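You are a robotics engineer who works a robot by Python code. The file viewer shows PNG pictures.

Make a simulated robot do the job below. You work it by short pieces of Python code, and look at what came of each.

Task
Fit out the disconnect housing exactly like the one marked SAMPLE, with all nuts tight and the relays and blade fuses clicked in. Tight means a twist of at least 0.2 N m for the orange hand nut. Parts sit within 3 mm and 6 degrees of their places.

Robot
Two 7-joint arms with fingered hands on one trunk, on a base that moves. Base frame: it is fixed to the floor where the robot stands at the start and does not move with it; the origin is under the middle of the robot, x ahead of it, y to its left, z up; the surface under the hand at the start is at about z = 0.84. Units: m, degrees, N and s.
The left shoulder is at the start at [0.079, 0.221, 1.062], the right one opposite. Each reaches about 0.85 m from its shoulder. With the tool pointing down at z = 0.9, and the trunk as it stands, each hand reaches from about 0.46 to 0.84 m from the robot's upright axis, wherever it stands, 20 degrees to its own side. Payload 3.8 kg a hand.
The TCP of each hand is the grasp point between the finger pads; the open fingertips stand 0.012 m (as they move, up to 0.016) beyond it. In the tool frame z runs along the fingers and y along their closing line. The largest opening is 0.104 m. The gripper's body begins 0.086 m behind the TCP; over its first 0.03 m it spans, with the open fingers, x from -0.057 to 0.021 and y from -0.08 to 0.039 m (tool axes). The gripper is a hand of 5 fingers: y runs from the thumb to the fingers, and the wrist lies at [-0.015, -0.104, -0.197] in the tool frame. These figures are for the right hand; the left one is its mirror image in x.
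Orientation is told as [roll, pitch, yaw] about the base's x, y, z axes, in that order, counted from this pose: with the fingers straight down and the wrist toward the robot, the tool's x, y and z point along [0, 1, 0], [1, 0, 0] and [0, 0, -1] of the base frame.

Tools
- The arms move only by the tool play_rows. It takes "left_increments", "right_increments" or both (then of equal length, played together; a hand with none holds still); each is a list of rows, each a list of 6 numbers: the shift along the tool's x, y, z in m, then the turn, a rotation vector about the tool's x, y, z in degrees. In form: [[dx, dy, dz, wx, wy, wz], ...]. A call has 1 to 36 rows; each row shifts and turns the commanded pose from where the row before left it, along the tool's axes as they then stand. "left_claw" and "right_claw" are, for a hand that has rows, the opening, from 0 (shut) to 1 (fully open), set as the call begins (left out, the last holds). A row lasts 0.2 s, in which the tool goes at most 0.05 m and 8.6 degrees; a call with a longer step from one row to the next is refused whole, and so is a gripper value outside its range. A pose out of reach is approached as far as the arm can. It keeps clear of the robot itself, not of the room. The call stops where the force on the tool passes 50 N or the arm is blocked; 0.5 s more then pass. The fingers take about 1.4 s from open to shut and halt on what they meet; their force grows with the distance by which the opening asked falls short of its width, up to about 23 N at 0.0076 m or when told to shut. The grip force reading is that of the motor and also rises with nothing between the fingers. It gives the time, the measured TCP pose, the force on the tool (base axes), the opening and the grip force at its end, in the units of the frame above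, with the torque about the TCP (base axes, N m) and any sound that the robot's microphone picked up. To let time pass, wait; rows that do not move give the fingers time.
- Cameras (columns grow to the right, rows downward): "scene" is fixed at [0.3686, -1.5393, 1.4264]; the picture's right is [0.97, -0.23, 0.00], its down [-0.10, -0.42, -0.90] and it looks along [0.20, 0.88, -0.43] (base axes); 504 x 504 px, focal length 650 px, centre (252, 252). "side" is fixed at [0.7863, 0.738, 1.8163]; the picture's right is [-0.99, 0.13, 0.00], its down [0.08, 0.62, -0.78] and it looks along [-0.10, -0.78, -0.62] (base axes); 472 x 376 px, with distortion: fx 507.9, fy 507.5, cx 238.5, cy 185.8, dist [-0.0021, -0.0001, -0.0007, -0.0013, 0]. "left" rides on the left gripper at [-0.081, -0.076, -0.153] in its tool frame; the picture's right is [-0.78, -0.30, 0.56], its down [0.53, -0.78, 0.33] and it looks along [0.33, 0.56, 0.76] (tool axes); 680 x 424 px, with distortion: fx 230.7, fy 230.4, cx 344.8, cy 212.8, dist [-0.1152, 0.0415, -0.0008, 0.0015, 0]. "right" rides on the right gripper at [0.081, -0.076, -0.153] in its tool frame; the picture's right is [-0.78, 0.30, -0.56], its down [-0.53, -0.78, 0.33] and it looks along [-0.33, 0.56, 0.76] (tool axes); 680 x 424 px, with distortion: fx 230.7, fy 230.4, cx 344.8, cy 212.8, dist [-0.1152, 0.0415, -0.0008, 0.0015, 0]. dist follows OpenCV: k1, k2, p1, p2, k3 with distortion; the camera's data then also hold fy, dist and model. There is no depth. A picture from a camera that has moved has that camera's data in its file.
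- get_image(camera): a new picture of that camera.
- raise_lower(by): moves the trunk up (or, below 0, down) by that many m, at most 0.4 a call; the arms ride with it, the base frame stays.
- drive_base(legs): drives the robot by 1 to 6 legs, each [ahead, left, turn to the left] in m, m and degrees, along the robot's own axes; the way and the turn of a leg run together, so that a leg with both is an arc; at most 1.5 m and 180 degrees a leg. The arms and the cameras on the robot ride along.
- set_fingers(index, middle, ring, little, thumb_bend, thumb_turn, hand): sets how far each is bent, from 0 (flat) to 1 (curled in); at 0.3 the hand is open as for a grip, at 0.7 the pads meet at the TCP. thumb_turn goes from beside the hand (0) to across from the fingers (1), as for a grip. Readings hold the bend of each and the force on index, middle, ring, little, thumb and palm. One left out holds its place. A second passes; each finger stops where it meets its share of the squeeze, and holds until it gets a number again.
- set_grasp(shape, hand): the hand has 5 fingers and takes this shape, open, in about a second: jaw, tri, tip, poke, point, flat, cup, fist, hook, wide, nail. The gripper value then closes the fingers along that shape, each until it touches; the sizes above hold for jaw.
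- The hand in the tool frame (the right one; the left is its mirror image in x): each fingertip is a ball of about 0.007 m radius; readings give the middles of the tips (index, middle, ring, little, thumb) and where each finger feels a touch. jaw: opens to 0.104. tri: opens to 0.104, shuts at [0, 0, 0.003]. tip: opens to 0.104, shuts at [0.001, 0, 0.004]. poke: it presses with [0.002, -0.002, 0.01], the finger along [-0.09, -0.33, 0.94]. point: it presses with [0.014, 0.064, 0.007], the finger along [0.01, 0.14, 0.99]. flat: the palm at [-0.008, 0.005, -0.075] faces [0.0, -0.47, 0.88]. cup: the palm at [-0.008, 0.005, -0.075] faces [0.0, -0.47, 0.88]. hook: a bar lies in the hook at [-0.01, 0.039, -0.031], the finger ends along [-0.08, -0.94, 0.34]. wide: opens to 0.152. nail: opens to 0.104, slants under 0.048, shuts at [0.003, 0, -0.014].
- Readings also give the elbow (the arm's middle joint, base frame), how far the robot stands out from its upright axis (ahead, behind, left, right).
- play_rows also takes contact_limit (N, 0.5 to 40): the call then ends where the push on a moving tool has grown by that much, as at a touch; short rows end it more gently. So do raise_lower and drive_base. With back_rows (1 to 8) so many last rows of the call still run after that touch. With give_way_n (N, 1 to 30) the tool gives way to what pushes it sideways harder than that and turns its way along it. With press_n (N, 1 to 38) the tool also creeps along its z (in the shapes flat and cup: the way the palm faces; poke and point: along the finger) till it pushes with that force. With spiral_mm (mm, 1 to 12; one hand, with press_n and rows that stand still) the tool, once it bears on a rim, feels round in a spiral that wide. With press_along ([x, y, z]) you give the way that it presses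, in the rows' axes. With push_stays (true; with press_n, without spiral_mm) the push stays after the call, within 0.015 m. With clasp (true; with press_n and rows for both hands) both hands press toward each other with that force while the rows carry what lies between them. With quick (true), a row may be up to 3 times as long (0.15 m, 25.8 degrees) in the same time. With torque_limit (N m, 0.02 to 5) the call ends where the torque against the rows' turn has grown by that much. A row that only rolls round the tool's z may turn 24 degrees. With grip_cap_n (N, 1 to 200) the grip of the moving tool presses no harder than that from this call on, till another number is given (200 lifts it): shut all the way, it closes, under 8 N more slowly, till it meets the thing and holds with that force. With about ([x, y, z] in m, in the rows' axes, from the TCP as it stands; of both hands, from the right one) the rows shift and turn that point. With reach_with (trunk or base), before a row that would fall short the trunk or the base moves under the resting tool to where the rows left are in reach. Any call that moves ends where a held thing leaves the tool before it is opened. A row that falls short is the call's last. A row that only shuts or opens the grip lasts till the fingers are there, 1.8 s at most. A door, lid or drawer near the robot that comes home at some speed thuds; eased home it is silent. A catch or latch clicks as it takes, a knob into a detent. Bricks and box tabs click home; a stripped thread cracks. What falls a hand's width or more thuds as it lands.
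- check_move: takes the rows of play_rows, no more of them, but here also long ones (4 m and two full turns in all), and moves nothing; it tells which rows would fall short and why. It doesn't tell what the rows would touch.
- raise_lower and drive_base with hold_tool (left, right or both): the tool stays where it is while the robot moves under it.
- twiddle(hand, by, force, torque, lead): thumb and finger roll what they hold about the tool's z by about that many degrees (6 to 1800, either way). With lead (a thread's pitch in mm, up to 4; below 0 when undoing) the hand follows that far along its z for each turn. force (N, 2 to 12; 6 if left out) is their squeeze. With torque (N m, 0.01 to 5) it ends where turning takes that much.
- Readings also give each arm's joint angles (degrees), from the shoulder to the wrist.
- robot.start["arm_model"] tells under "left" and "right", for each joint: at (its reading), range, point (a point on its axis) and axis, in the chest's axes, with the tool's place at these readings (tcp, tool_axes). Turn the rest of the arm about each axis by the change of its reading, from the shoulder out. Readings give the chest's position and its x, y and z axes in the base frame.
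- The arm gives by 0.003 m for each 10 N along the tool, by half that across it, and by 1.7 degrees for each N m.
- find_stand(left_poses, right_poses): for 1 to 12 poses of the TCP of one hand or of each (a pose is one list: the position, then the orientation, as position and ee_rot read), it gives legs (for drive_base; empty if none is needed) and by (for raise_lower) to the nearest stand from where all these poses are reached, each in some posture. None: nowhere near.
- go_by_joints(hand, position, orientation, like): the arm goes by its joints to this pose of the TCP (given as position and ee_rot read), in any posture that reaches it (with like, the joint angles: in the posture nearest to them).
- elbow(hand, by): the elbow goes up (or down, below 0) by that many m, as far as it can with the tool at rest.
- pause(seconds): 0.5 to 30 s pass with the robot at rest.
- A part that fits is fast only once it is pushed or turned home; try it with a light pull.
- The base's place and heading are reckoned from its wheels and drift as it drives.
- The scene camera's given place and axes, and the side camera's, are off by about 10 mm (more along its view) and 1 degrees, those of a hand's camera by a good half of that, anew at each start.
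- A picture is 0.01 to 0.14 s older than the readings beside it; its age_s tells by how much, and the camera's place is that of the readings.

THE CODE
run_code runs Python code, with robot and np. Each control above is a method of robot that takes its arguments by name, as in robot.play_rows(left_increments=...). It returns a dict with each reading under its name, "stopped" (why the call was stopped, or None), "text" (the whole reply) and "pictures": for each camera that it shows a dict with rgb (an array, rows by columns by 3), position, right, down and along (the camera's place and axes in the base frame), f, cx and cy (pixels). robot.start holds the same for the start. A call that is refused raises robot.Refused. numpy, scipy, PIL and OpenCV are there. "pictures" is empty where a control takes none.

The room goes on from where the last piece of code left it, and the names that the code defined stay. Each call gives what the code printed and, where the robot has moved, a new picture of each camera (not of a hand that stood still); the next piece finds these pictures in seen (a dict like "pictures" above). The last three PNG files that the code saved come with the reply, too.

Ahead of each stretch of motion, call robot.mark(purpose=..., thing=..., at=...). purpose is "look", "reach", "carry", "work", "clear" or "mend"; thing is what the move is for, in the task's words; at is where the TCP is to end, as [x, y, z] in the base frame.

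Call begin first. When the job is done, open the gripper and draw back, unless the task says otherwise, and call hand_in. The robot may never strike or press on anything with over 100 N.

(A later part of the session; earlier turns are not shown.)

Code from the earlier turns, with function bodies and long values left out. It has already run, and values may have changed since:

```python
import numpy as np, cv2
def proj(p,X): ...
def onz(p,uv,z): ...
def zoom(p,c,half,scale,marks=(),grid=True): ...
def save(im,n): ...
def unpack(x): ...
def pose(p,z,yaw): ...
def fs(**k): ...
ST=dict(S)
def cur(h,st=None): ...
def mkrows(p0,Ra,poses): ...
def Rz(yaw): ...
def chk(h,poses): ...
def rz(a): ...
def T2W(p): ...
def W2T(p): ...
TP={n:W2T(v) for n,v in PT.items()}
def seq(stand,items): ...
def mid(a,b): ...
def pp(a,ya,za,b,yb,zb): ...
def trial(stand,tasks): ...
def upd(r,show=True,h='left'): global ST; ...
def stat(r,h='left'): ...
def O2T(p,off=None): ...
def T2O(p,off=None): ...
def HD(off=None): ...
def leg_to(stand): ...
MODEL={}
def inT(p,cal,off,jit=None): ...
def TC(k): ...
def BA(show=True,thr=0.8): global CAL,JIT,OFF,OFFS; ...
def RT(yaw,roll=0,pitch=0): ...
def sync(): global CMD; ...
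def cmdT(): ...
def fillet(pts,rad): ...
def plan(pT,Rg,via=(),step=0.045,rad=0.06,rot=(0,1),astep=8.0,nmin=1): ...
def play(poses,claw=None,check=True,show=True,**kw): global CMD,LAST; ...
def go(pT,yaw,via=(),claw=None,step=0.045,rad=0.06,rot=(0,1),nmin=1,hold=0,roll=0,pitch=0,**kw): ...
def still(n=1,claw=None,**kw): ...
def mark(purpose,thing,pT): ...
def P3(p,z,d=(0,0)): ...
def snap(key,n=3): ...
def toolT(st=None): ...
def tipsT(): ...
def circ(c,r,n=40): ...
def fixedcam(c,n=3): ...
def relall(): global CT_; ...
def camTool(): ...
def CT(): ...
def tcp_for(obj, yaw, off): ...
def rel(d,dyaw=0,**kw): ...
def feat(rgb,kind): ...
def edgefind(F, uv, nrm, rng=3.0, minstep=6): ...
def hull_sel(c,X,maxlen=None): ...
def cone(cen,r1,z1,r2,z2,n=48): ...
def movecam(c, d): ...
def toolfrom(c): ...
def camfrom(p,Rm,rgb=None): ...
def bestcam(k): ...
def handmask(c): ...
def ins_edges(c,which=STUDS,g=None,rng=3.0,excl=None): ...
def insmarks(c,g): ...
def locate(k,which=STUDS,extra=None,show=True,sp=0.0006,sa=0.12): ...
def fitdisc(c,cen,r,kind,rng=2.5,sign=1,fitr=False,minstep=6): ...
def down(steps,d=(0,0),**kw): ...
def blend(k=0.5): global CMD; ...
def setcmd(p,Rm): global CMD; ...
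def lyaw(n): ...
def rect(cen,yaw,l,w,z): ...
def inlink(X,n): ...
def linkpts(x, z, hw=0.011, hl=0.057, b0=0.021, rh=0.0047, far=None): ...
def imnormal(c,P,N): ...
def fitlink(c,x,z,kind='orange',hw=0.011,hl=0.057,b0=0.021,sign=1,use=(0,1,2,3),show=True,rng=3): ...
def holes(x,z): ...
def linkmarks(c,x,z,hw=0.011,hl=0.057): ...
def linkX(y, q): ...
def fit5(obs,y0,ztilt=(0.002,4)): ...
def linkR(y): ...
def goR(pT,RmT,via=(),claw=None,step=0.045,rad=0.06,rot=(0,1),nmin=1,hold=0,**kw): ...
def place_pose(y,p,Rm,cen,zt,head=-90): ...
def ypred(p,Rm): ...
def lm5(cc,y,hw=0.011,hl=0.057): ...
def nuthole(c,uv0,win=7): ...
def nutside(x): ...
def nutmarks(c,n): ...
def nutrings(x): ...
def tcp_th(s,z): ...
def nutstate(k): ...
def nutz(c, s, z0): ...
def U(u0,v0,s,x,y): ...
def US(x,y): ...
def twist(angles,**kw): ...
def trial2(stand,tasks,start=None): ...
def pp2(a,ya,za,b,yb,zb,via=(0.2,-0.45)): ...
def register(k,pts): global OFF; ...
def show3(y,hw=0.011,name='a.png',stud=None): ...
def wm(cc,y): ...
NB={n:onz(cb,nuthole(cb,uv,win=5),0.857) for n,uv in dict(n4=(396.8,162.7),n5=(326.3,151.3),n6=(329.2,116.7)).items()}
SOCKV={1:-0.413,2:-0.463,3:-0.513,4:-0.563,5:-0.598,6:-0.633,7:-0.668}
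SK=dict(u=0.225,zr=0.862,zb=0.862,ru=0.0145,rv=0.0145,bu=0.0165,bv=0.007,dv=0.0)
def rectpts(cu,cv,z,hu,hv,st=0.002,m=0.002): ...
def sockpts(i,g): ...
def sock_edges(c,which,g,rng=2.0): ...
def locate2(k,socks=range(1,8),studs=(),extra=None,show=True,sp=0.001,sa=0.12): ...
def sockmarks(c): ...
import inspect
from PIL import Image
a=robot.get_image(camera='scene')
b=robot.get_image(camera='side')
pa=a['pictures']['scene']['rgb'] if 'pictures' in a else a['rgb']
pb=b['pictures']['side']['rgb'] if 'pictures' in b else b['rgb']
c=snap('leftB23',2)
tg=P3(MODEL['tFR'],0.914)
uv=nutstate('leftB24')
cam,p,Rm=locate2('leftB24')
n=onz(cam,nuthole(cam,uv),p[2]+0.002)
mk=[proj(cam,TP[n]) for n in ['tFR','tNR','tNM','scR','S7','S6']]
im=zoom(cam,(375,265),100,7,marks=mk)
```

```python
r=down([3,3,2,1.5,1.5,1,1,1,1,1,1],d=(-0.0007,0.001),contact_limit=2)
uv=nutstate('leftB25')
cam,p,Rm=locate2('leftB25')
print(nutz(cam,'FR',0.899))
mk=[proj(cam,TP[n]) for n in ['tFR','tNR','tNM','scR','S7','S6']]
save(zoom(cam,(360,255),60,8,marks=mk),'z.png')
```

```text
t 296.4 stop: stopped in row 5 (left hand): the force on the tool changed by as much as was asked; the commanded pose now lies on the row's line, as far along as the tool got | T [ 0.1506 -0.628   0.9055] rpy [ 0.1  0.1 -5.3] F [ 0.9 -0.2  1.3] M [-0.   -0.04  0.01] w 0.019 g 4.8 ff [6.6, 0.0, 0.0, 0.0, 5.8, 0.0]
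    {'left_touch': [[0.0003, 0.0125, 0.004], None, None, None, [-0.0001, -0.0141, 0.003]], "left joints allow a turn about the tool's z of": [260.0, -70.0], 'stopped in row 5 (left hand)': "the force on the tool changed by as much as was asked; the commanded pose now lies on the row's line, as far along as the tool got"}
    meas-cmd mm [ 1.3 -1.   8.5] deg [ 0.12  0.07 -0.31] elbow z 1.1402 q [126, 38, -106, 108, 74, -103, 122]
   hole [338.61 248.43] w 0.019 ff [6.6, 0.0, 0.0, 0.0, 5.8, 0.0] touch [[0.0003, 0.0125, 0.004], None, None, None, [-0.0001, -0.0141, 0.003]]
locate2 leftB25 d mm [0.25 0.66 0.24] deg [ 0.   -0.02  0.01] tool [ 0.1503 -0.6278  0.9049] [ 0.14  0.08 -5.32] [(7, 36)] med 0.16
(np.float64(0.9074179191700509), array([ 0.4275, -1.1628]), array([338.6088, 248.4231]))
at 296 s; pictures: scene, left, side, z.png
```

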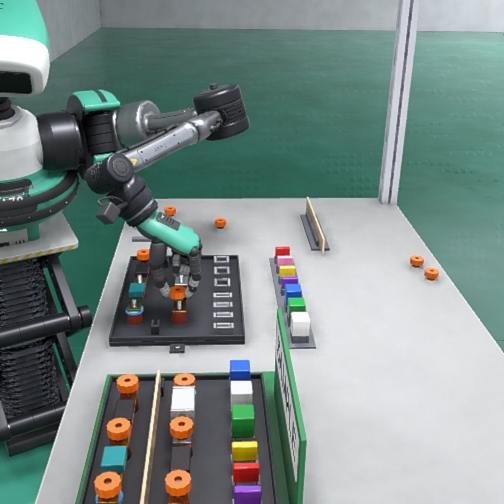

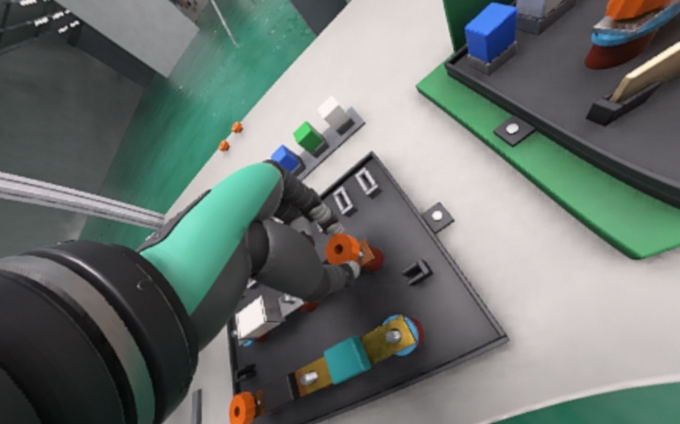

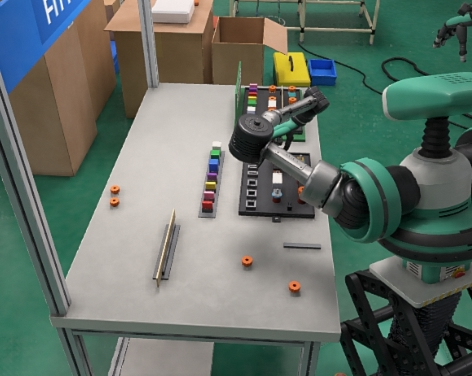

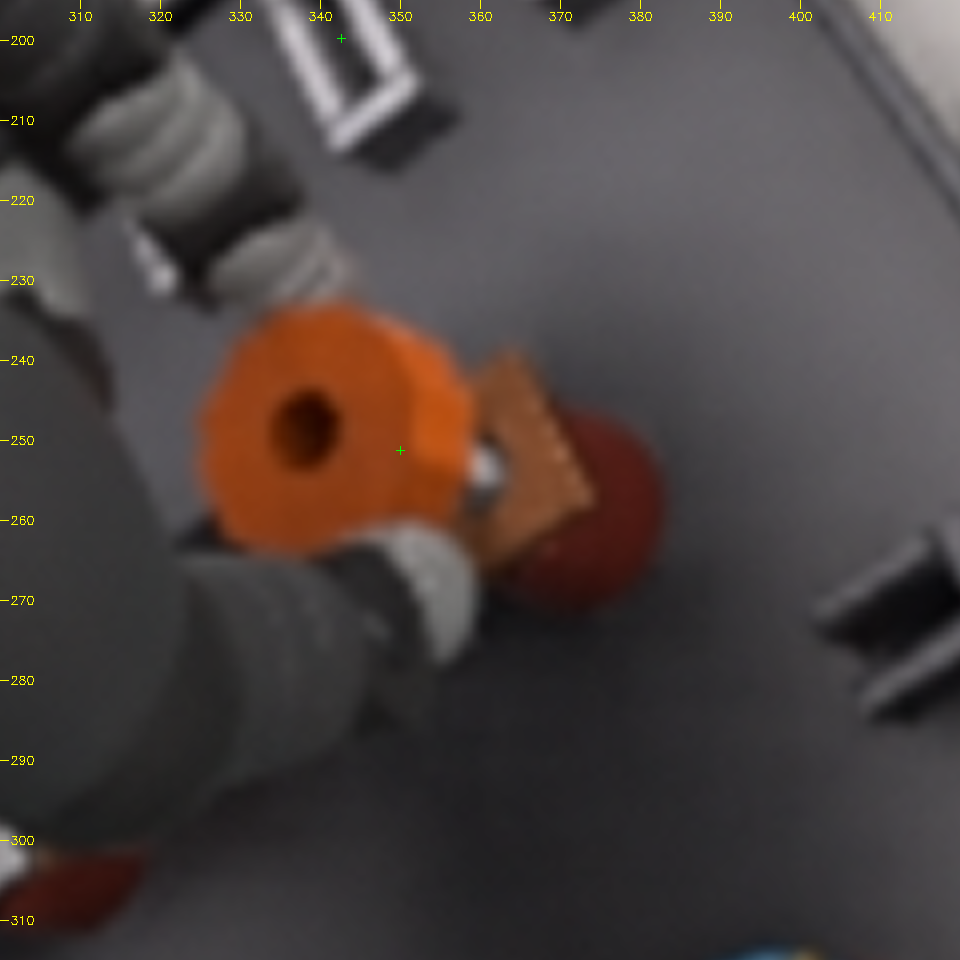

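```python
sync()
print(cmdT())
r=down([0,0.7,1,1,1,1,1,1,1,0.7],d=(0.0007,0.0),contact_limit=2.5)
uv=nutstate('leftB26')
cam,p,Rm=locate2('leftB26')
print(nutz(cam,'FR',0.899))
mk=[proj(cam,TP[n]) for n in ['tFR','tNR','tNM','scR','S7','S6']]
save(zoom(cam,(360,255),60,8,marks=mk),'z.png')
```

```text
(array([ 0.1506, -0.628 ,  0.9055]), array([ 0.1   ,  0.1   , -5.3117]))
t 299.3 stop: stopped in row 10 (left hand): the force on the tool changed by as much as was asked; the commanded pose now lies on the row's line, as far along as the tool got | T [ 0.151  -0.6289  0.8982] rpy [ 0.1  0.2 -5.3] F [ 0.4 -0.  -1.1] M [-0.02  0.01 -0.01] w 0.0189 g 4.4 ff [5.7, 0.0, 0.0, 0.0, 5.3, 0.0]
    {'left_touch': [[0.0005, 0.0122, 0.0036], None, None, None, [-0.0008, -0.0139, 0.0027]], "left joints allow a turn about the tool's z of": [270.0, -70.0], 'stopped in row 10 (left hand)': "the force on the tool changed by as much as was asked; the commanded pose now lies on the row's line, as far along as the tool got"}
    meas-cmd mm [-0.2 -0.9  1.1] deg [ 0.02  0.1  -0.  ] elbow z 1.1363 q [125, 38, -107, 108, 73, -102, 122]
   hole [339.5  248.04] w 0.0189 ff [5.7, 0.0, 0.0, 0.0, 5.3, 0.0] touch [[0.0005, 0.0122, 0.0036], None, None, None, [-0.0008, -0.0139, 0.0027]]
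locate2 leftB26 d mm [0.97 0.71 0.43] deg [-0.   -0.04  0.02] tool [ 0.1512 -0.6278  0.897 ] [ 0.12  0.17 -5.31] [(7, 36)] med 0.16
(np.float64(0.8994165542656678), array([-0.0512,  0.1416]), array([339.4978, 248.0397]))
at 299 s; pictures: scene, left, side, z.png
```

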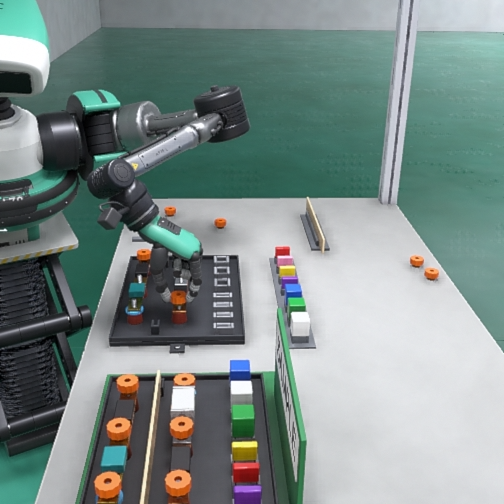

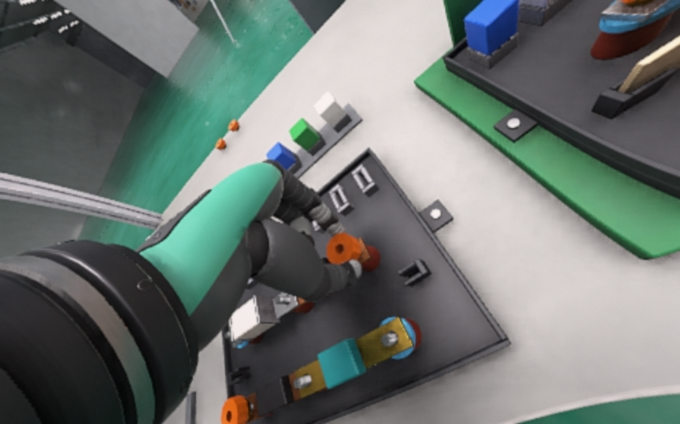

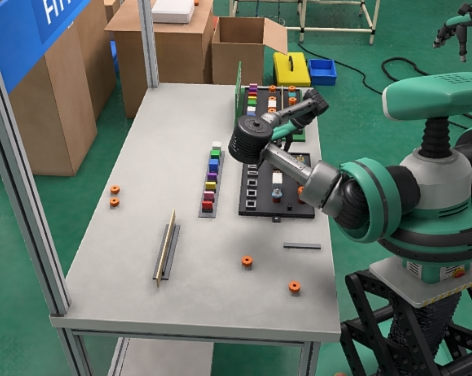

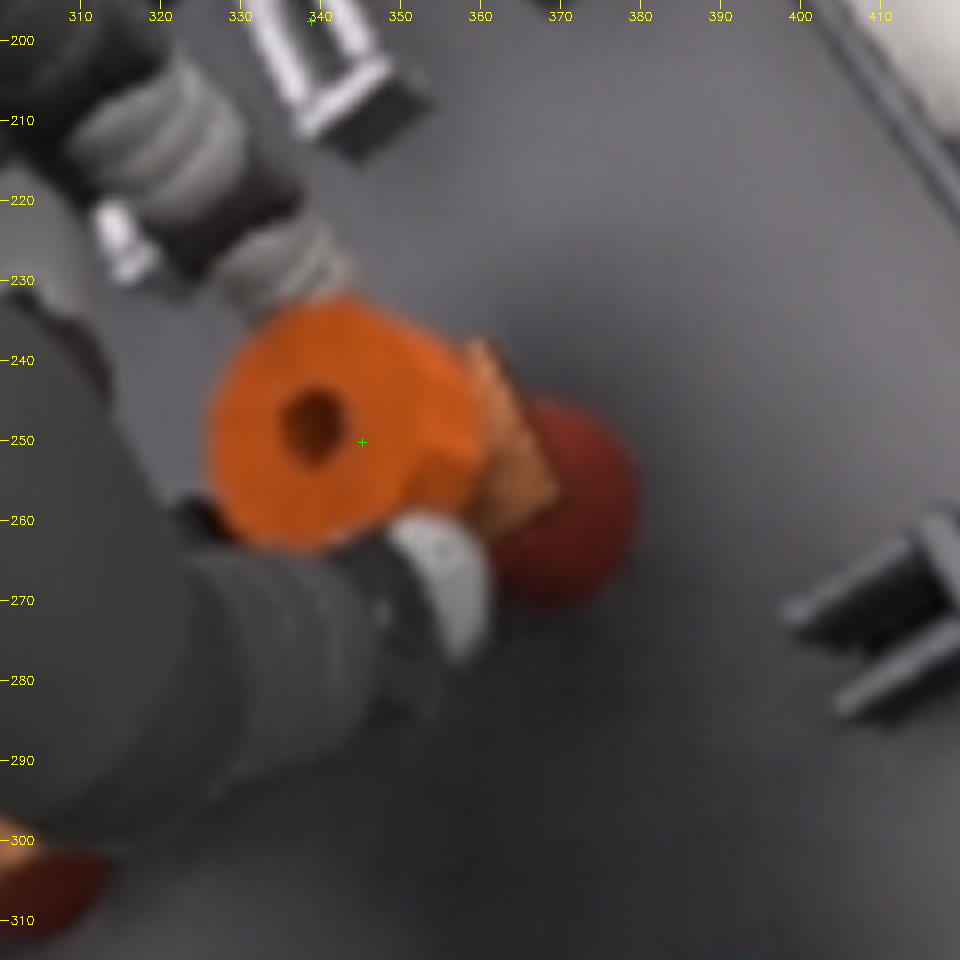

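```python
mark('work','hand nut',P3(MODEL['tFR'],0.8935))
sync()
still(1,claw=0.16,grip_cap_n=200)
r=upd(robot.twiddle(hand='left',by=1000,force=5,lead=1.35))
print(r['text'][:600])
sync()
uv=nutstate('leftB27')
cam,p,Rm=locate2('leftB27')
print(nutz(cam,'FR',0.897))
mk=[proj(cam,TP[n]) for n in ['tFR','tNR','tNM','scR','S7','S6']]
save(zoom(cam,(360,255),60,8,marks=mk),'z.png')
```

```text
t 299.9 stop: None | T [ 0.1509 -0.6289  0.8981] rpy [ 0.1  0.2 -5.3] F [ 0.7  0.8 -0.8] M [-0.01 -0.07 -0.02] w 0.0193 g 7.5 ff [7.8, 0.0, 0.0, 0.0, 7.6, 0.0]
    {'left_mean force': [0.35, -0.14, -0.55], 'left_touch': [[0.0, 0.0121, 0.0037], None, None, None, [-0.0008, -0.0139, 0.0028]], 'right_mean force': [0.11, -0.04, 0.14], "left joints allow a turn about the tool's z of": [270.0, -70.0]}
    meas-cmd mm [-0.1  0.1 -0.1] deg [0. 0. 0.] elbow z 1.1363 q [125, 38, -107, 108, 73, -102, 122]
t 355.3 stop: it turns too hard, or the strokes slip, at about 0.10 N m | T [ 0.1509 -0.6272  0.896 ] rpy [ 0.  -0.3 -5.2] F [-0.3  0.6  1. ] M [0.02 0.01 0.02] w 0.0287 g 0.0 ff [0.1, 0.0, 0.0, 0.0, 0.1, 0.1]
    {'fingers rolled': 991.0, 'strokes': 28}
t: 355.3
left_position: [0.5, -0.5584, 0.896]
left_ee_rot: [0.0, -0.3, -14.3]
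left_ft_force: [-0.2, 0.6, 1.0]
left_ft_torque: [0.02, 0.01, 0.02]
left_width: 0.0287
left_gripper_force: 0.0
left_shape: tip
left_bend: [0.58, 0.95, 0.97, 0.99, 0.59, 1.0]
left_finger forces: [0.1, 0.0, 0.0, 0.0, 0.1, 0.1]
left_fingertips: [[-0.0025, 0.0216, 0.0039], [0.0099, -0.0028, -0.0499], [0.0256, -0.0042, -0.0585], [0.0362, -0.0059, -0.0654], [0.0014, -0.024, 0.0027]]
left_joint angles: [124.5, 38.1, -107.2, 108.0, 72.8, -102.2, 122.9]
left_elbow: [0.6241, -0.2789, 1.1353]
right_position: [-0.0447, -0.6575, 1
   hole [340.47 247.64] w 0.0287 ff [0.1, 0.0, 0.0, 0.0, 0.1, 0.1] touch [[0.0, 0.0121, 0.0037], None, None, None, [-0.0008, -0.0139, 0.0028]]
locate2 leftB27 d mm [ 0.4  -0.56  0.12] deg [-0.01 -0.02  0.  ] tool [ 0.1501 -0.6278  0.895 ] [ 0.05 -0.31 -5.19] [(7, 36)] med 0.13
(np.float64(0.895310634993455), array([ 0.0323, -0.0851]), array([340.472 , 247.6364]))
at 355 s; pictures: scene, left, side, z.png
```

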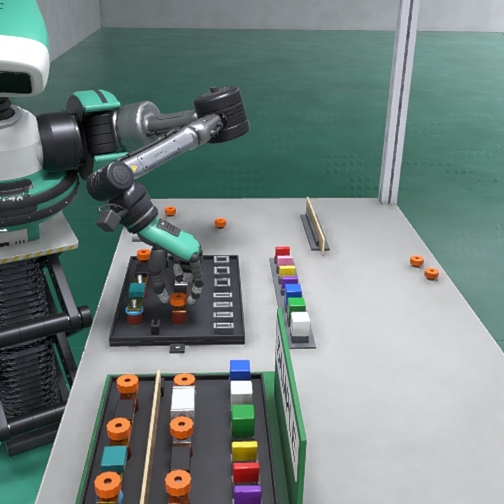

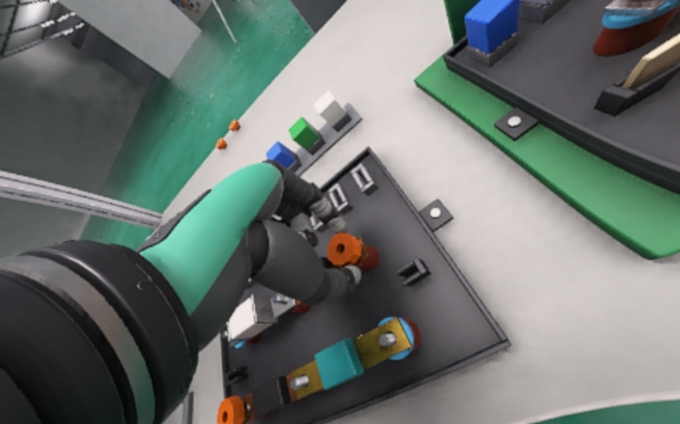

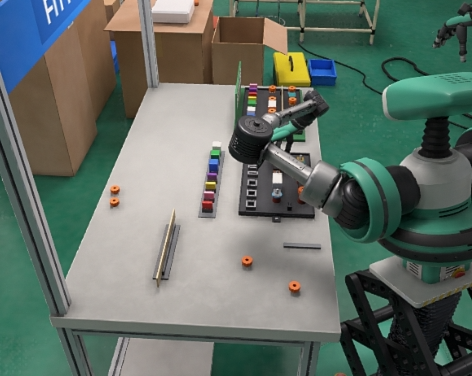

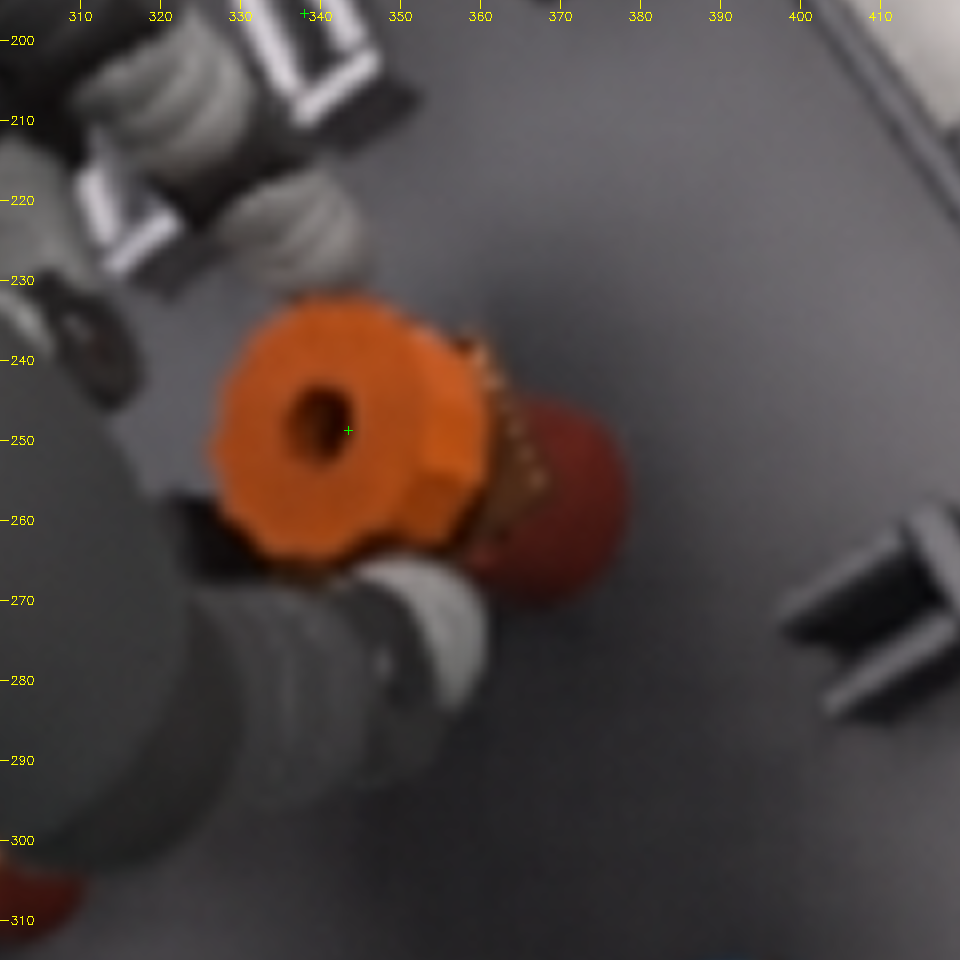

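```python
r=down([1,0,0,0],claw=0)
r=twist([1.5]*20,torque_limit=0.27)
print(r['text'][:400])
```

```text
t 356.6 stop: None | T [ 0.1497 -0.6272  0.8925] rpy [-0.  -0.3 -5.3] F [-2.   0.3  0.4] M [ 0.   -0.01 -0.11] w 0.0181 g 23.4 ff [21.6, 0.1, 0.0, 0.1, 22.2, 0.1]
    {'left_mean force': [-0.71, -0.69, 0.56], 'left_touch': [[0.0001, 0.0134, 0.0038], None, None, None, [0.0002, -0.0145, 0.0035]], 'right_mean force': [0.24, 0.02, 0.22], "left joints allow a turn about the tool's z of": [270.0, -70.0]}
    meas-cmd mm [-1.2  0.  -2.5] deg [-0.  -0.  -0.1] elbow z 1.1348 q [124, 38, -107, 108, 73, -102, 123]
t 362.9 stop: None | T [ 0.1493 -0.6276  0.8924] rpy [  0.3  -0.1 -34.7] F [-1.2 -0.1  0.3] M [ 0.02 -0.05  0.22] w 0.0176 g 22.8 ff [22.7, 0.1, 0.1, 0.1, 23.4, 0.0]
    {'left_touch': [[-0.0013, 0.0126, 0.0041], None, None, None, [-0.0005, -0.0126, 0.0031]], "left joints allow a turn about the tool's z of": [240.0, -100.0]}
    meas-cmd mm [-1.7 -0.4 -2.6] deg [0.22 0.01 0.5 ] elbow z 1.1291 q [126, 49, -108, 118, 65, -86, 98]
t: 362.9
left_position: [0.4983, -0.5585, 0.8924]
left_ee_rot: [0.3, -0.1, -43.8]
left_ft_force: [-1.2, 0.1, 0.3]
left_ft_torque: [0.01, -0.05, 0.22]
left_width: 0.0176
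left_gripper_force: 22.8
left_shape: tip
left_bend: [0.62, 1.0, 1.0, 1.0, 0.62, 1.0]
left_finger forces: [22.7, 0.1, 0.1, 0.1, 23.4, 0.0]
left_fingertips: [[-0.0011, 0.0162, 0.0038], [0.0083, -0.0028, -0.0591], [0.0249, -0.0041, -0
at 363 s; pictures: scene, left, side
```

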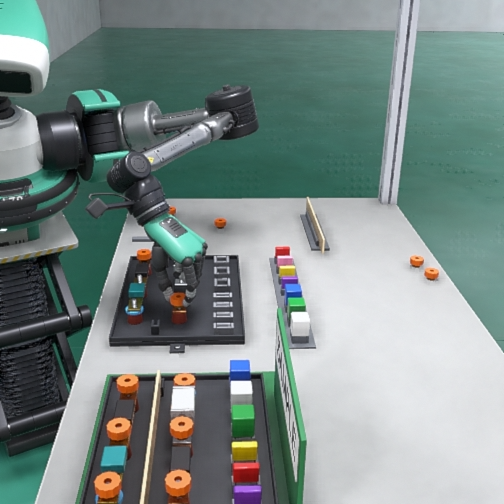

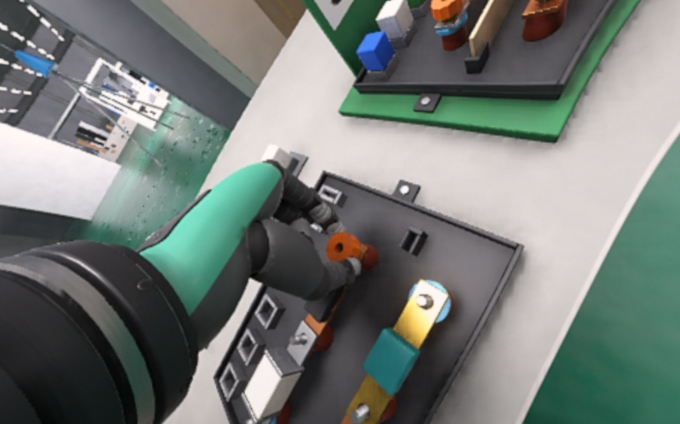

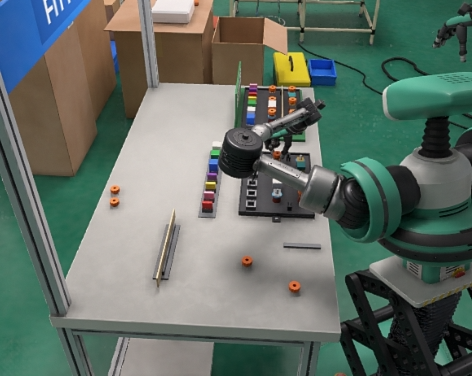

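```python
r=twist([1]*12,torque_limit=0.07)
```

```text
t 367.2 stop: None | T [ 0.1492 -0.6274  0.8924] rpy [  0.2  -0.3 -46.6] F [-1.5 -0.1 -0.8] M [ 0.02 -0.02  0.26] w 0.0175 g 23.0 ff [23.6, 0.0, 0.1, 0.0, 23.8, 0.1]
    {'left_touch': [[-0.0004, 0.0132, 0.0043], None, None, None, [-0.0004, -0.013, 0.0033]], "left joints allow a turn about the tool's z of": [220.0, -110.0]}
    meas-cmd mm [-1.7 -0.2 -2.6] deg [-0.06 -0.04  0.6 ] elbow z 1.1197 q [125, 54, -107, 120, 63, -79, 86]
at 367 s; pictures: scene, left, side
```

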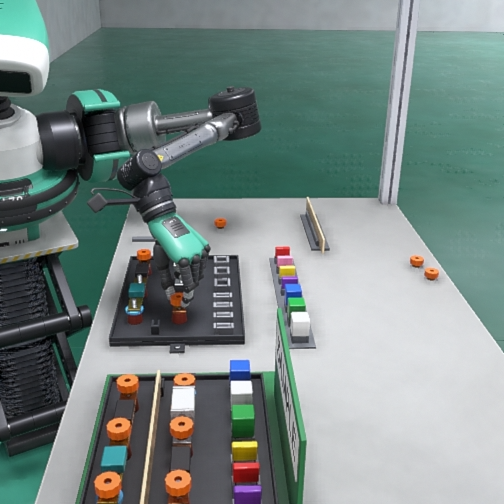

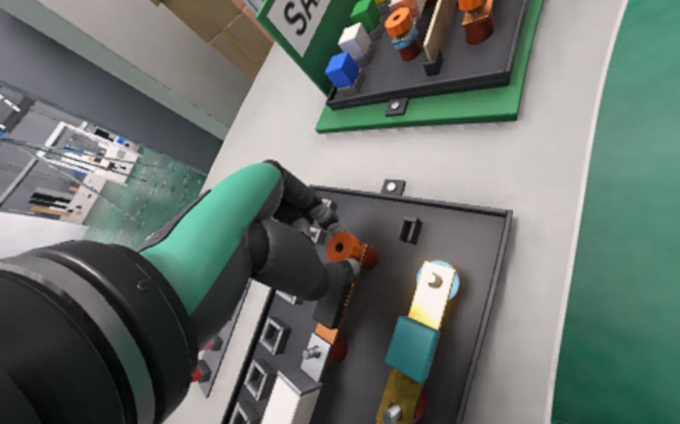

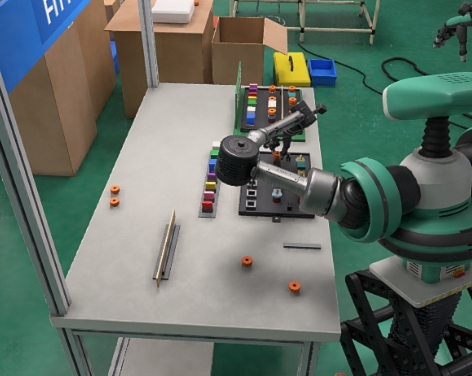

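```python
r=twist([1.5]*5,torque_limit=0.07)
for i in range(4):
    g=robot.get_image(camera='left'); print([k for k in g.keys()] if i==0 else '', g['text'][:200].replace('\n',' | '))
    break
```

```text
t 368.6 stop: stopped in row 5 (left hand): the torque grew by the amount asked; the commanded pose is now the measured one | T [ 0.1494 -0.6273  0.8924] rpy [  0.1  -0.1 -51.4] F [-0.9  0.1  0.2] M [-0.03 -0.01  0.34] w 0.0175 g 23.0 ff [24.3, 0.1, 0.0, 0.0, 24.8, 0.0]
    {'left_touch': [[-0.0013, 0.0134, 0.0041], None, None, None, [0.0015, -0.0127, 0.0037]], "left joints allow a turn about the tool's z of": [220.0, -130.0], 'stopped in row 5 (left hand)': 'the torque grew by the amount asked; the commanded pose is now the measured one'}
    meas-cmd mm [-1.5 -0.  -2.6] deg [0.02 0.16 3.3 ] elbow z 1.1184 q [125, 55, -107, 120, 63, -76, 81]
['stopped', 'text', 'taken', 'pictures'] taken
at 369 s; pictures: scene, left, side
```

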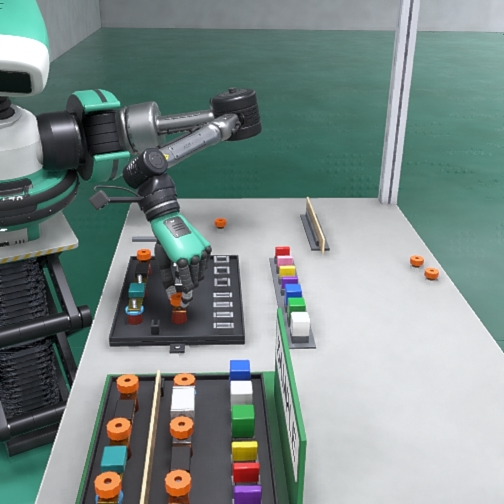

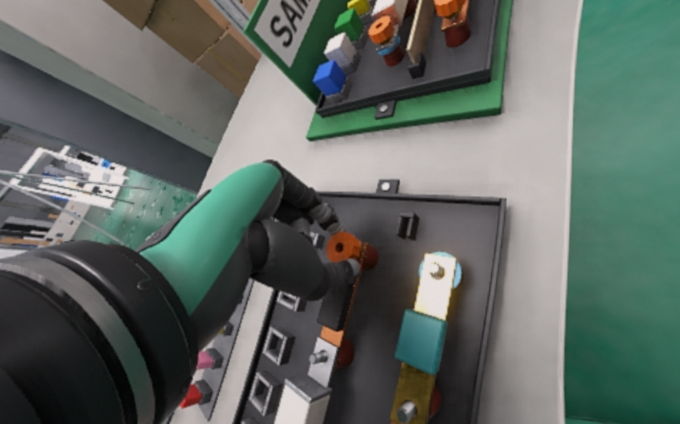

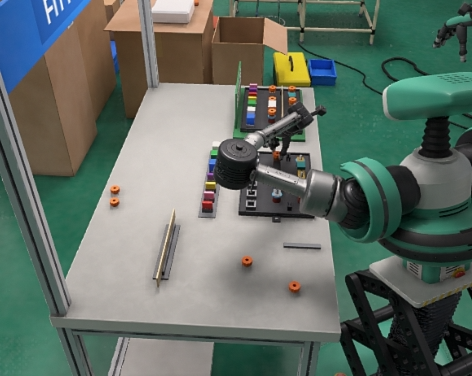

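```python
sync()
mark('clear','hand nut',P3(MODEL['tFR'],0.925))
r=down([0,0,-4,-8],claw=0.3)
mark('reach','hand nut',P3(NB['n6'],0.8548))
r=go(P3(NB['n6'],0.874),-25,via=[(0.152,-0.627,0.935),(0.57,-0.49,0.93)],claw=0.4,step=0.04,rad=0.05,hold=1)
c=snap('leftB28')
uv0=proj(c,NB['n6']); uv=nuthole(c,uv0); n=onz(c,uv,0.857); print(uv0,uv,n)
uv5=nuthole(c,proj(c,NB['n5']),6); print('n5',proj(c,NB['n5']),uv5,onz(c,uv5,0.857))
print(toolfrom(c)[0])
save(zoom(c,(345,250),60,8,marks=[uv,uv0]),'z.png')
```

```text
t 370.6 stop: None | T [ 0.1499 -0.627   0.9049] rpy [ -0.   -0.1 -52. ] F [-0.8 -0.3  1. ] M [ 0.02 -0.02  0.02] w 0.03 g 0.0 ff [0.1, 0.0, 0.0, 0.0, 0.0, 0.0]
    {"left joints allow a turn about the tool's z of": [220.0, -130.0]}
    meas-cmd mm [0.5 0.3 0.5] deg [-0.05  0.09 -0.6 ] elbow z 1.1182 q [126, 56, -106, 120, 65, -77, 79]
t 374.4 stop: None | T [ 0.643  -0.4708  0.8747] rpy [ -0.2   0.1 -25.5] F [ 0.2 -0.6  0. ] M [ 0.05 -0.    0.01] w 0.0388 g 0.0 ff [0.0, 0.0, 0.0, 0.0, 0.0, 0.0]
    {"left joints allow a turn about the tool's z of": [10.0, -30.0]}
    meas-cmd mm [ 1.7 -3.4  0.7] deg [-0.11  0.2  -0.51] elbow z 1.0742 q [109, 57, -101, 29, 91, -53, 11]
[350.5264 255.1393] [350.7007 256.3559] [ 0.6404 -0.4667  0.857 ]
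n5 [321.3671 315.8215] [321.3635 316.6844] [ 0.6277 -0.4091  0.857 ]
[ 0.6429 -0.47    0.8735]
at 374 s; pictures: scene, left, side, z.png
```

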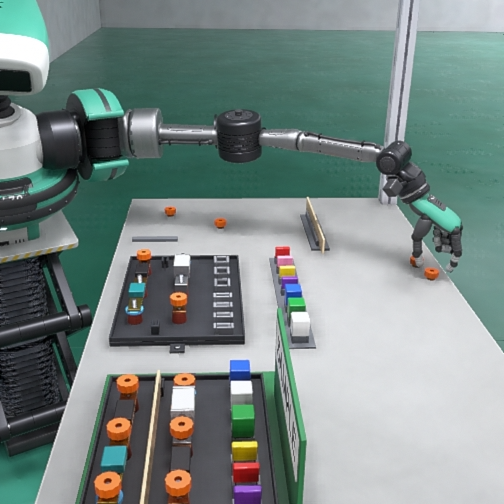

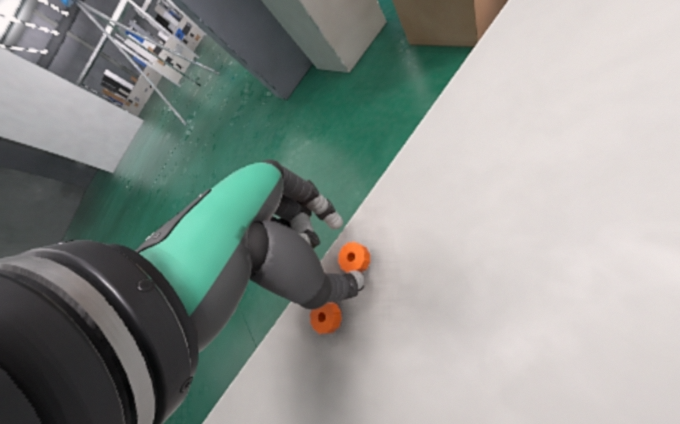

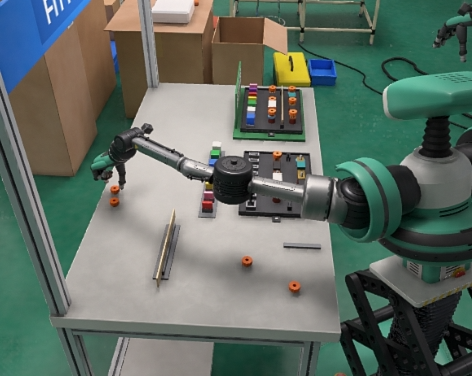

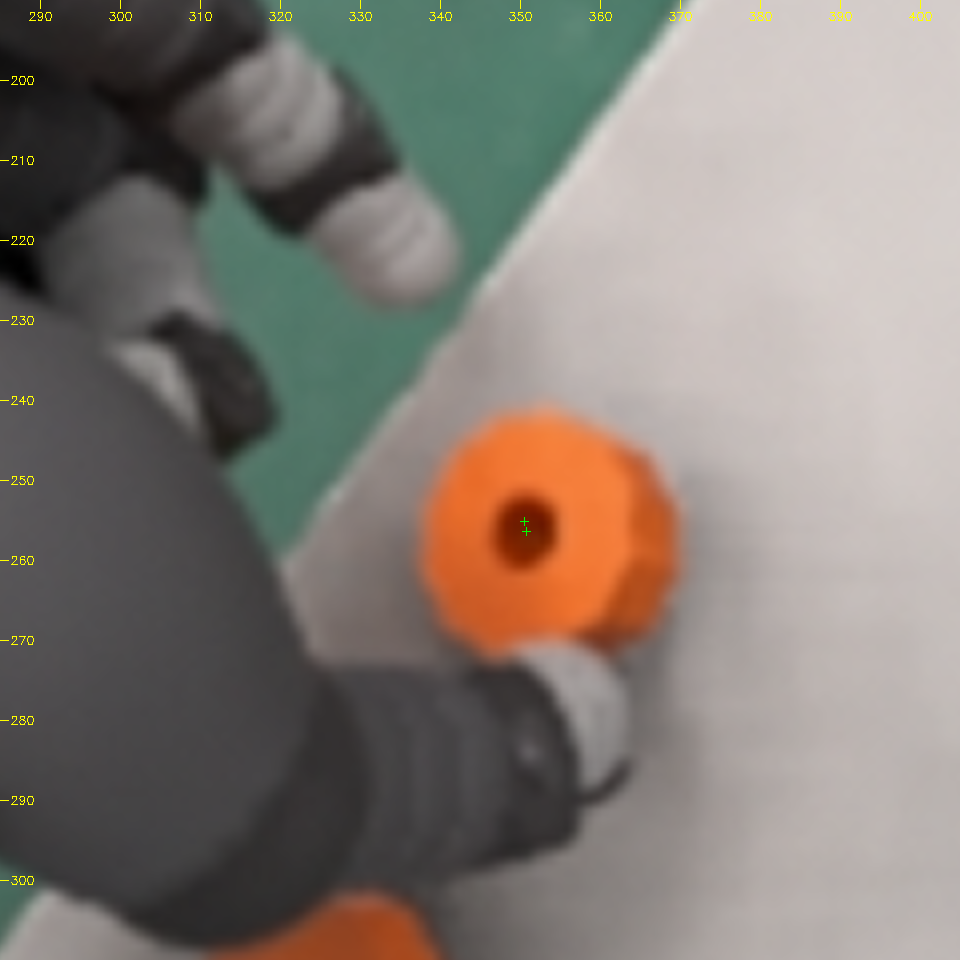

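```python
p,Rm=toolfrom(c)[:2]
setcmd(p,Rm)
NB['n6']=n.copy(); NB['n5']=onz(c,uv5,0.857)
r=go(P3(n,0.8548),-25,via=[P3(n,0.868)],step=0.005,rad=0.002,hold=1)
c=snap('leftB29')
uv=nuthole(c,proj(c,n)); n=onz(c,uv,0.857); p,Rm=toolfrom(c)[:2]; print(uv,n,p,'tool off mm',Rm.T@(n-p)*1000)
print(LAST['left_fingertips'])
save(zoom(c,(345,250),60,8,marks=[uv]),'z.png')
```

```text
t 375.9 stop: None | T [ 0.6413 -0.4687  0.8556] rpy [ -0.1   0.  -25. ] F [ 0.  -0.1 -0.4] M [0.02 0.02 0.01] w 0.0388 g 0.0 ff [0.0, 0.0, 0.1, 0.0, 0.1, 0.0]
    {"left joints allow a turn about the tool's z of": [10.0, -30.0]}
    meas-cmd mm [ 0.9 -2.   0.8] deg [-0.08  0.06 -0.01] elbow z 1.0663 q [108, 59, -101, 33, 90, -51, 14]
[338.2457 248.3818] [ 0.6407 -0.4668  0.857 ] [ 0.6406 -0.4681  0.8552] tool off mm [ 1.2003 -0.4069 -1.7794]
[[0.0002, 0.0285, 0.004], [0.0084, -0.0036, -0.0469], [0.0257, -0.0072, -0.0562], [0.0358, -0.0078, -0.0622], [0.0, -0.0292, 0.0034]]
at 376 s; pictures: scene, left, side, z.png
```

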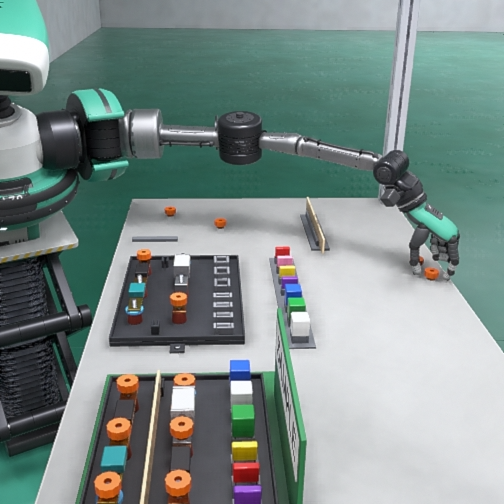

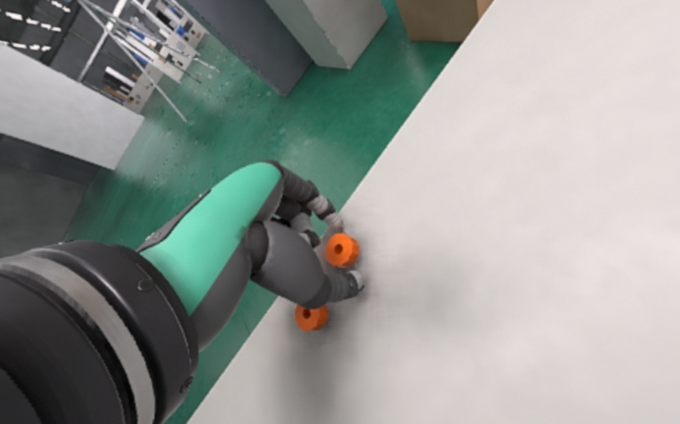

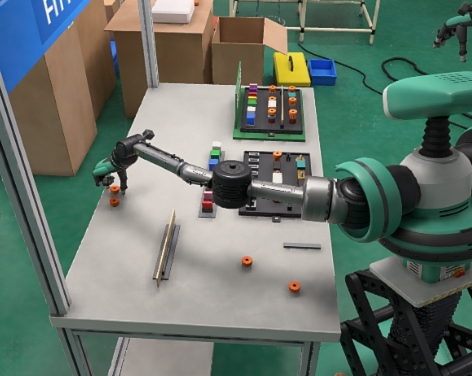

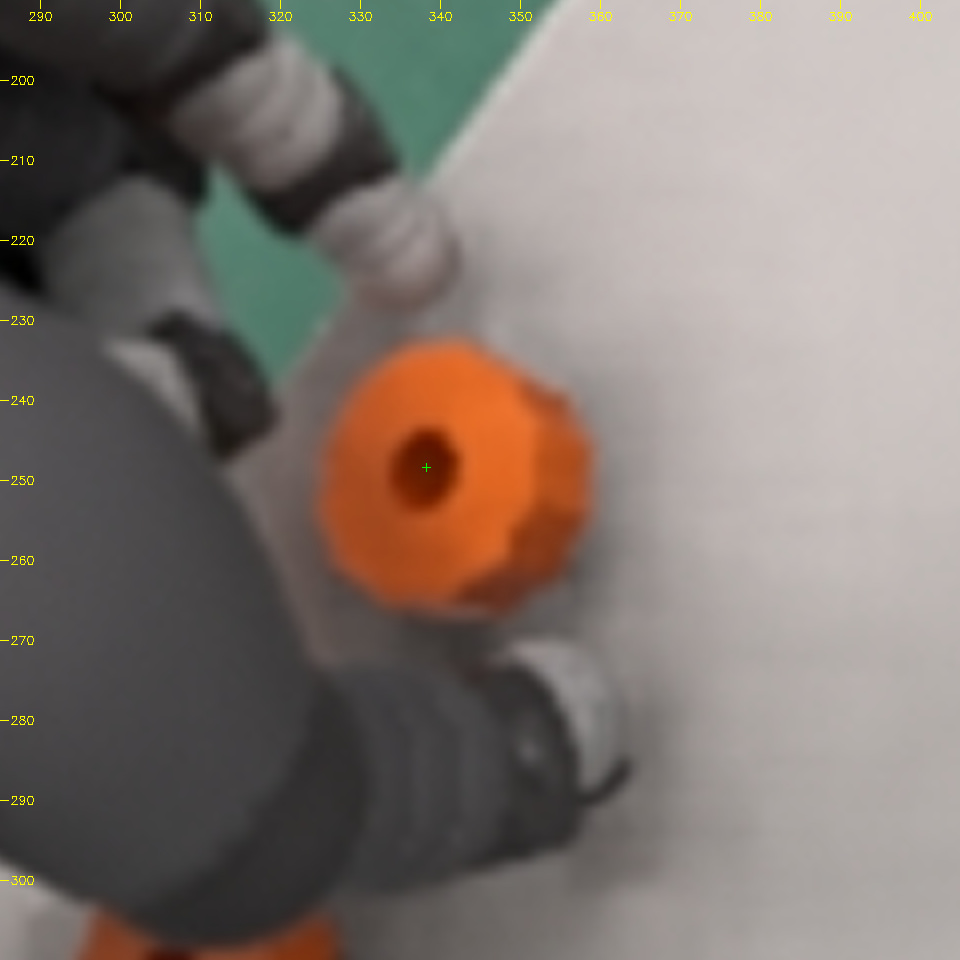

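```python
d=(n-p)[:2]
r=down([0.3,0,0,0,0],d=d,claw=0,grip_cap_n=5)
if ST['left_width']>0.021: r=still(3)
uv=nutstate('leftB30')
```

```text
t 377.4 stop: None | T [ 0.6416 -0.4687  0.855 ] rpy [ -0.1   0.  -25. ] F [-0.2 -0.4  0.1] M [0.   0.06 0.01] w 0.0225 g 5.6 ff [5.3, 0.0, 0.0, 0.0, 5.4, 0.0]
    {'left_mean force': [-0.1, -0.08, 0.22], 'left_touch': [[-0.0006, 0.0122, 0.0037], None, None, None, [0.0001, -0.0137, 0.003]], 'right_mean force': [-0.24, 0.11, 0.24], "left joints allow a turn about the tool's z of": [10.0, -40.0]}
    meas-cmd mm [ 1.  -3.2  0.5] deg [-0.08  0.06 -0.01] elbow z 1.0644 q [108, 59, -101, 33, 90, -51, 14]
t 378.1 stop: None | T [ 0.6416 -0.4688  0.855 ] rpy [ -0.1   0.  -25. ] F [ 0.1 -0.4  0.1] M [ 0.   -0.01  0.  ] w 0.0204 g 4.9 ff [5.2, 0.0, 0.0, 0.0, 5.1, 0.0]
    {'left_mean force': [-0.05, 0.35, -0.11], 'left_touch': [[0.0, 0.0119, 0.0039], None, None, None, [-0.0003, -0.0129, 0.0025]], 'right_mean force': [-0.08, -0.16, 0.04], "left joints allow a turn about the tool's z of": [10.0, -40.0]}
    meas-cmd mm [ 1.1 -3.3  0.5] deg [-0.08  0.06 -0.01] elbow z 1.0644 q [108, 59, -101, 33, 90, -51, 14]
   hole [338.36 247.6 ] w 0.0204 ff [5.2, 0.0, 0.0, 0.0, 5.1, 0.0] touch [[0.0, 0.0119, 0.0039], None, None, None, [-0.0003, -0.0129, 0.0025]]
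at 378 s; pictures: scene, left, side
```

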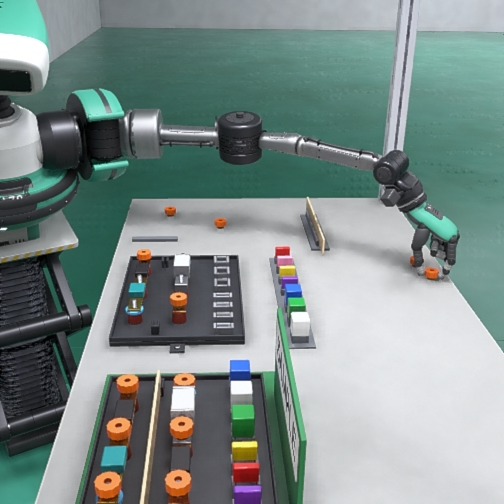

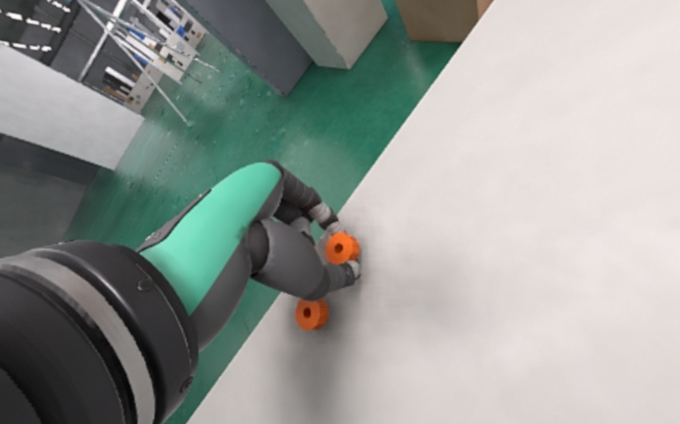

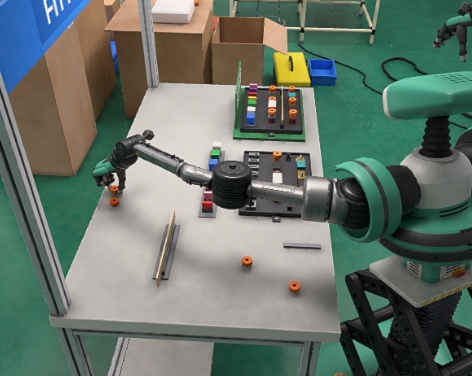

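```python
mark('carry','hand nut',P3(MODEL['tNR'],0.899))
p0,_=cmdT()
r=go((0.600,-0.483,0.866),-22,via=[P3(p0,0.860)],step=0.005,rad=0.004)
uv=nutstate('leftB31')
```

```text
t 380.7 stop: None | T [ 0.6007 -0.4828  0.8658] rpy [ -0.1   0.1 -22. ] F [-0.5 -0.6 -0.8] M [-0.03  0.02  0.  ] w 0.0204 g 5.2 ff [5.2, 0.0, 0.0, 0.0, 5.1, 0.0]
    {'left_touch': [[0.0005, 0.0117, 0.0037], None, None, None, [-0.0006, -0.0126, 0.0028]], "left joints allow a turn about the tool's z of": [40.0, -50.0]}
    meas-cmd mm [ 0.7  0.2 -0.2] deg [-0.03  0.14 -0.01] elbow z 1.0808 q [116, 67, -109, 54, 79, -54, 34]
   hole [338.38 247.55] w 0.0204 ff [5.2, 0.0, 0.0, 0.0, 5.1, 0.0] touch [[0.0005, 0.0117, 0.0037], None, None, None, [-0.0006, -0.0126, 0.0028]]
at 381 s; pictures: scene, left, side
```

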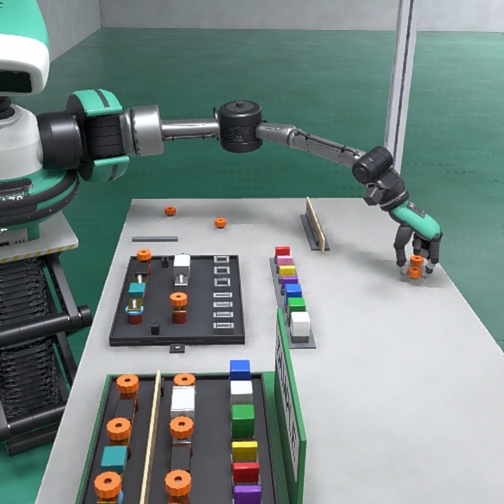

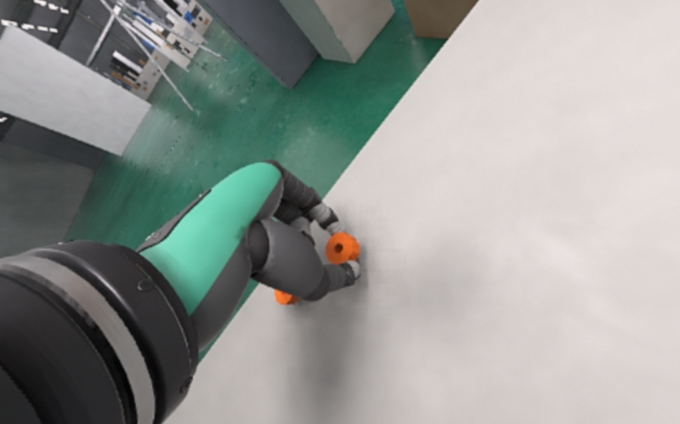

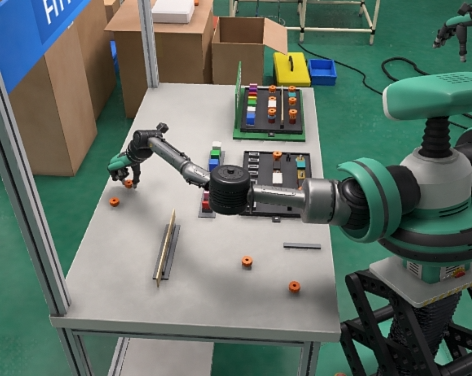

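```python
r=go(P3(MODEL['tNR'],0.916),8,via=[(0.45,-0.522,0.919),(0.12,-0.616,0.919)],step=0.0165,rad=0.04)
uv=nutstate('leftB32')
cam,p,Rm=locate2('leftB32')
n=onz(cam,uv,p[2]+0.002); print('nut',n, 'err mm',(n[:2]-MODEL['tNR'])*1000)
mk=[proj(cam,TP[k]) for k in ['tFR','tNR','tNM','scR','S7','S6']]
save(zoom(cam,(350,245),100,7,marks=mk),'z.png')
```

```text
t 388.4 stop: None | T [ 0.0751 -0.6306  0.9173] rpy [0.2 0.3 8. ] F [-0.   0.3 -0.2] M [ 0.03 -0.01  0.  ] w 0.0191 g 5.3 ff [4.3, 0.1, 0.0, 0.0, 4.3, 0.1]
    {'left_touch': [[0.0, 0.0127, 0.0043], None, None, None, [0.0006, -0.0122, 0.0035]], "left joints allow a turn about the tool's z of": [290.0, -60.0]}
    meas-cmd mm [ 0.1 -2.6  1.3] deg [ 0.21  0.3  -0.01] elbow z 1.1944 q [136, 21, -115, 102, 94, -102, 141]
   hole [338.53 246.38] w 0.0191 ff [4.3, 0.1, 0.0, 0.0, 4.3, 0.1] touch [[0.0, 0.0127, 0.0043], None, None, None, [0.0006, -0.0122, 0.0035]]
locate2 leftB32 d mm [ 0.17 -0.19 -0.08] deg [-0.05  0.01  0.04] tool [ 0.075  -0.6309  0.917 ] [0.15 0.34 8.02] [(5, 35), (6, 36), (7, 36)] med 0.16
nut [ 0.0759 -0.6305  0.919 ] err mm [ 0.9027 -2.5053]
at 388 s; pictures: scene, left, side, z.png
```

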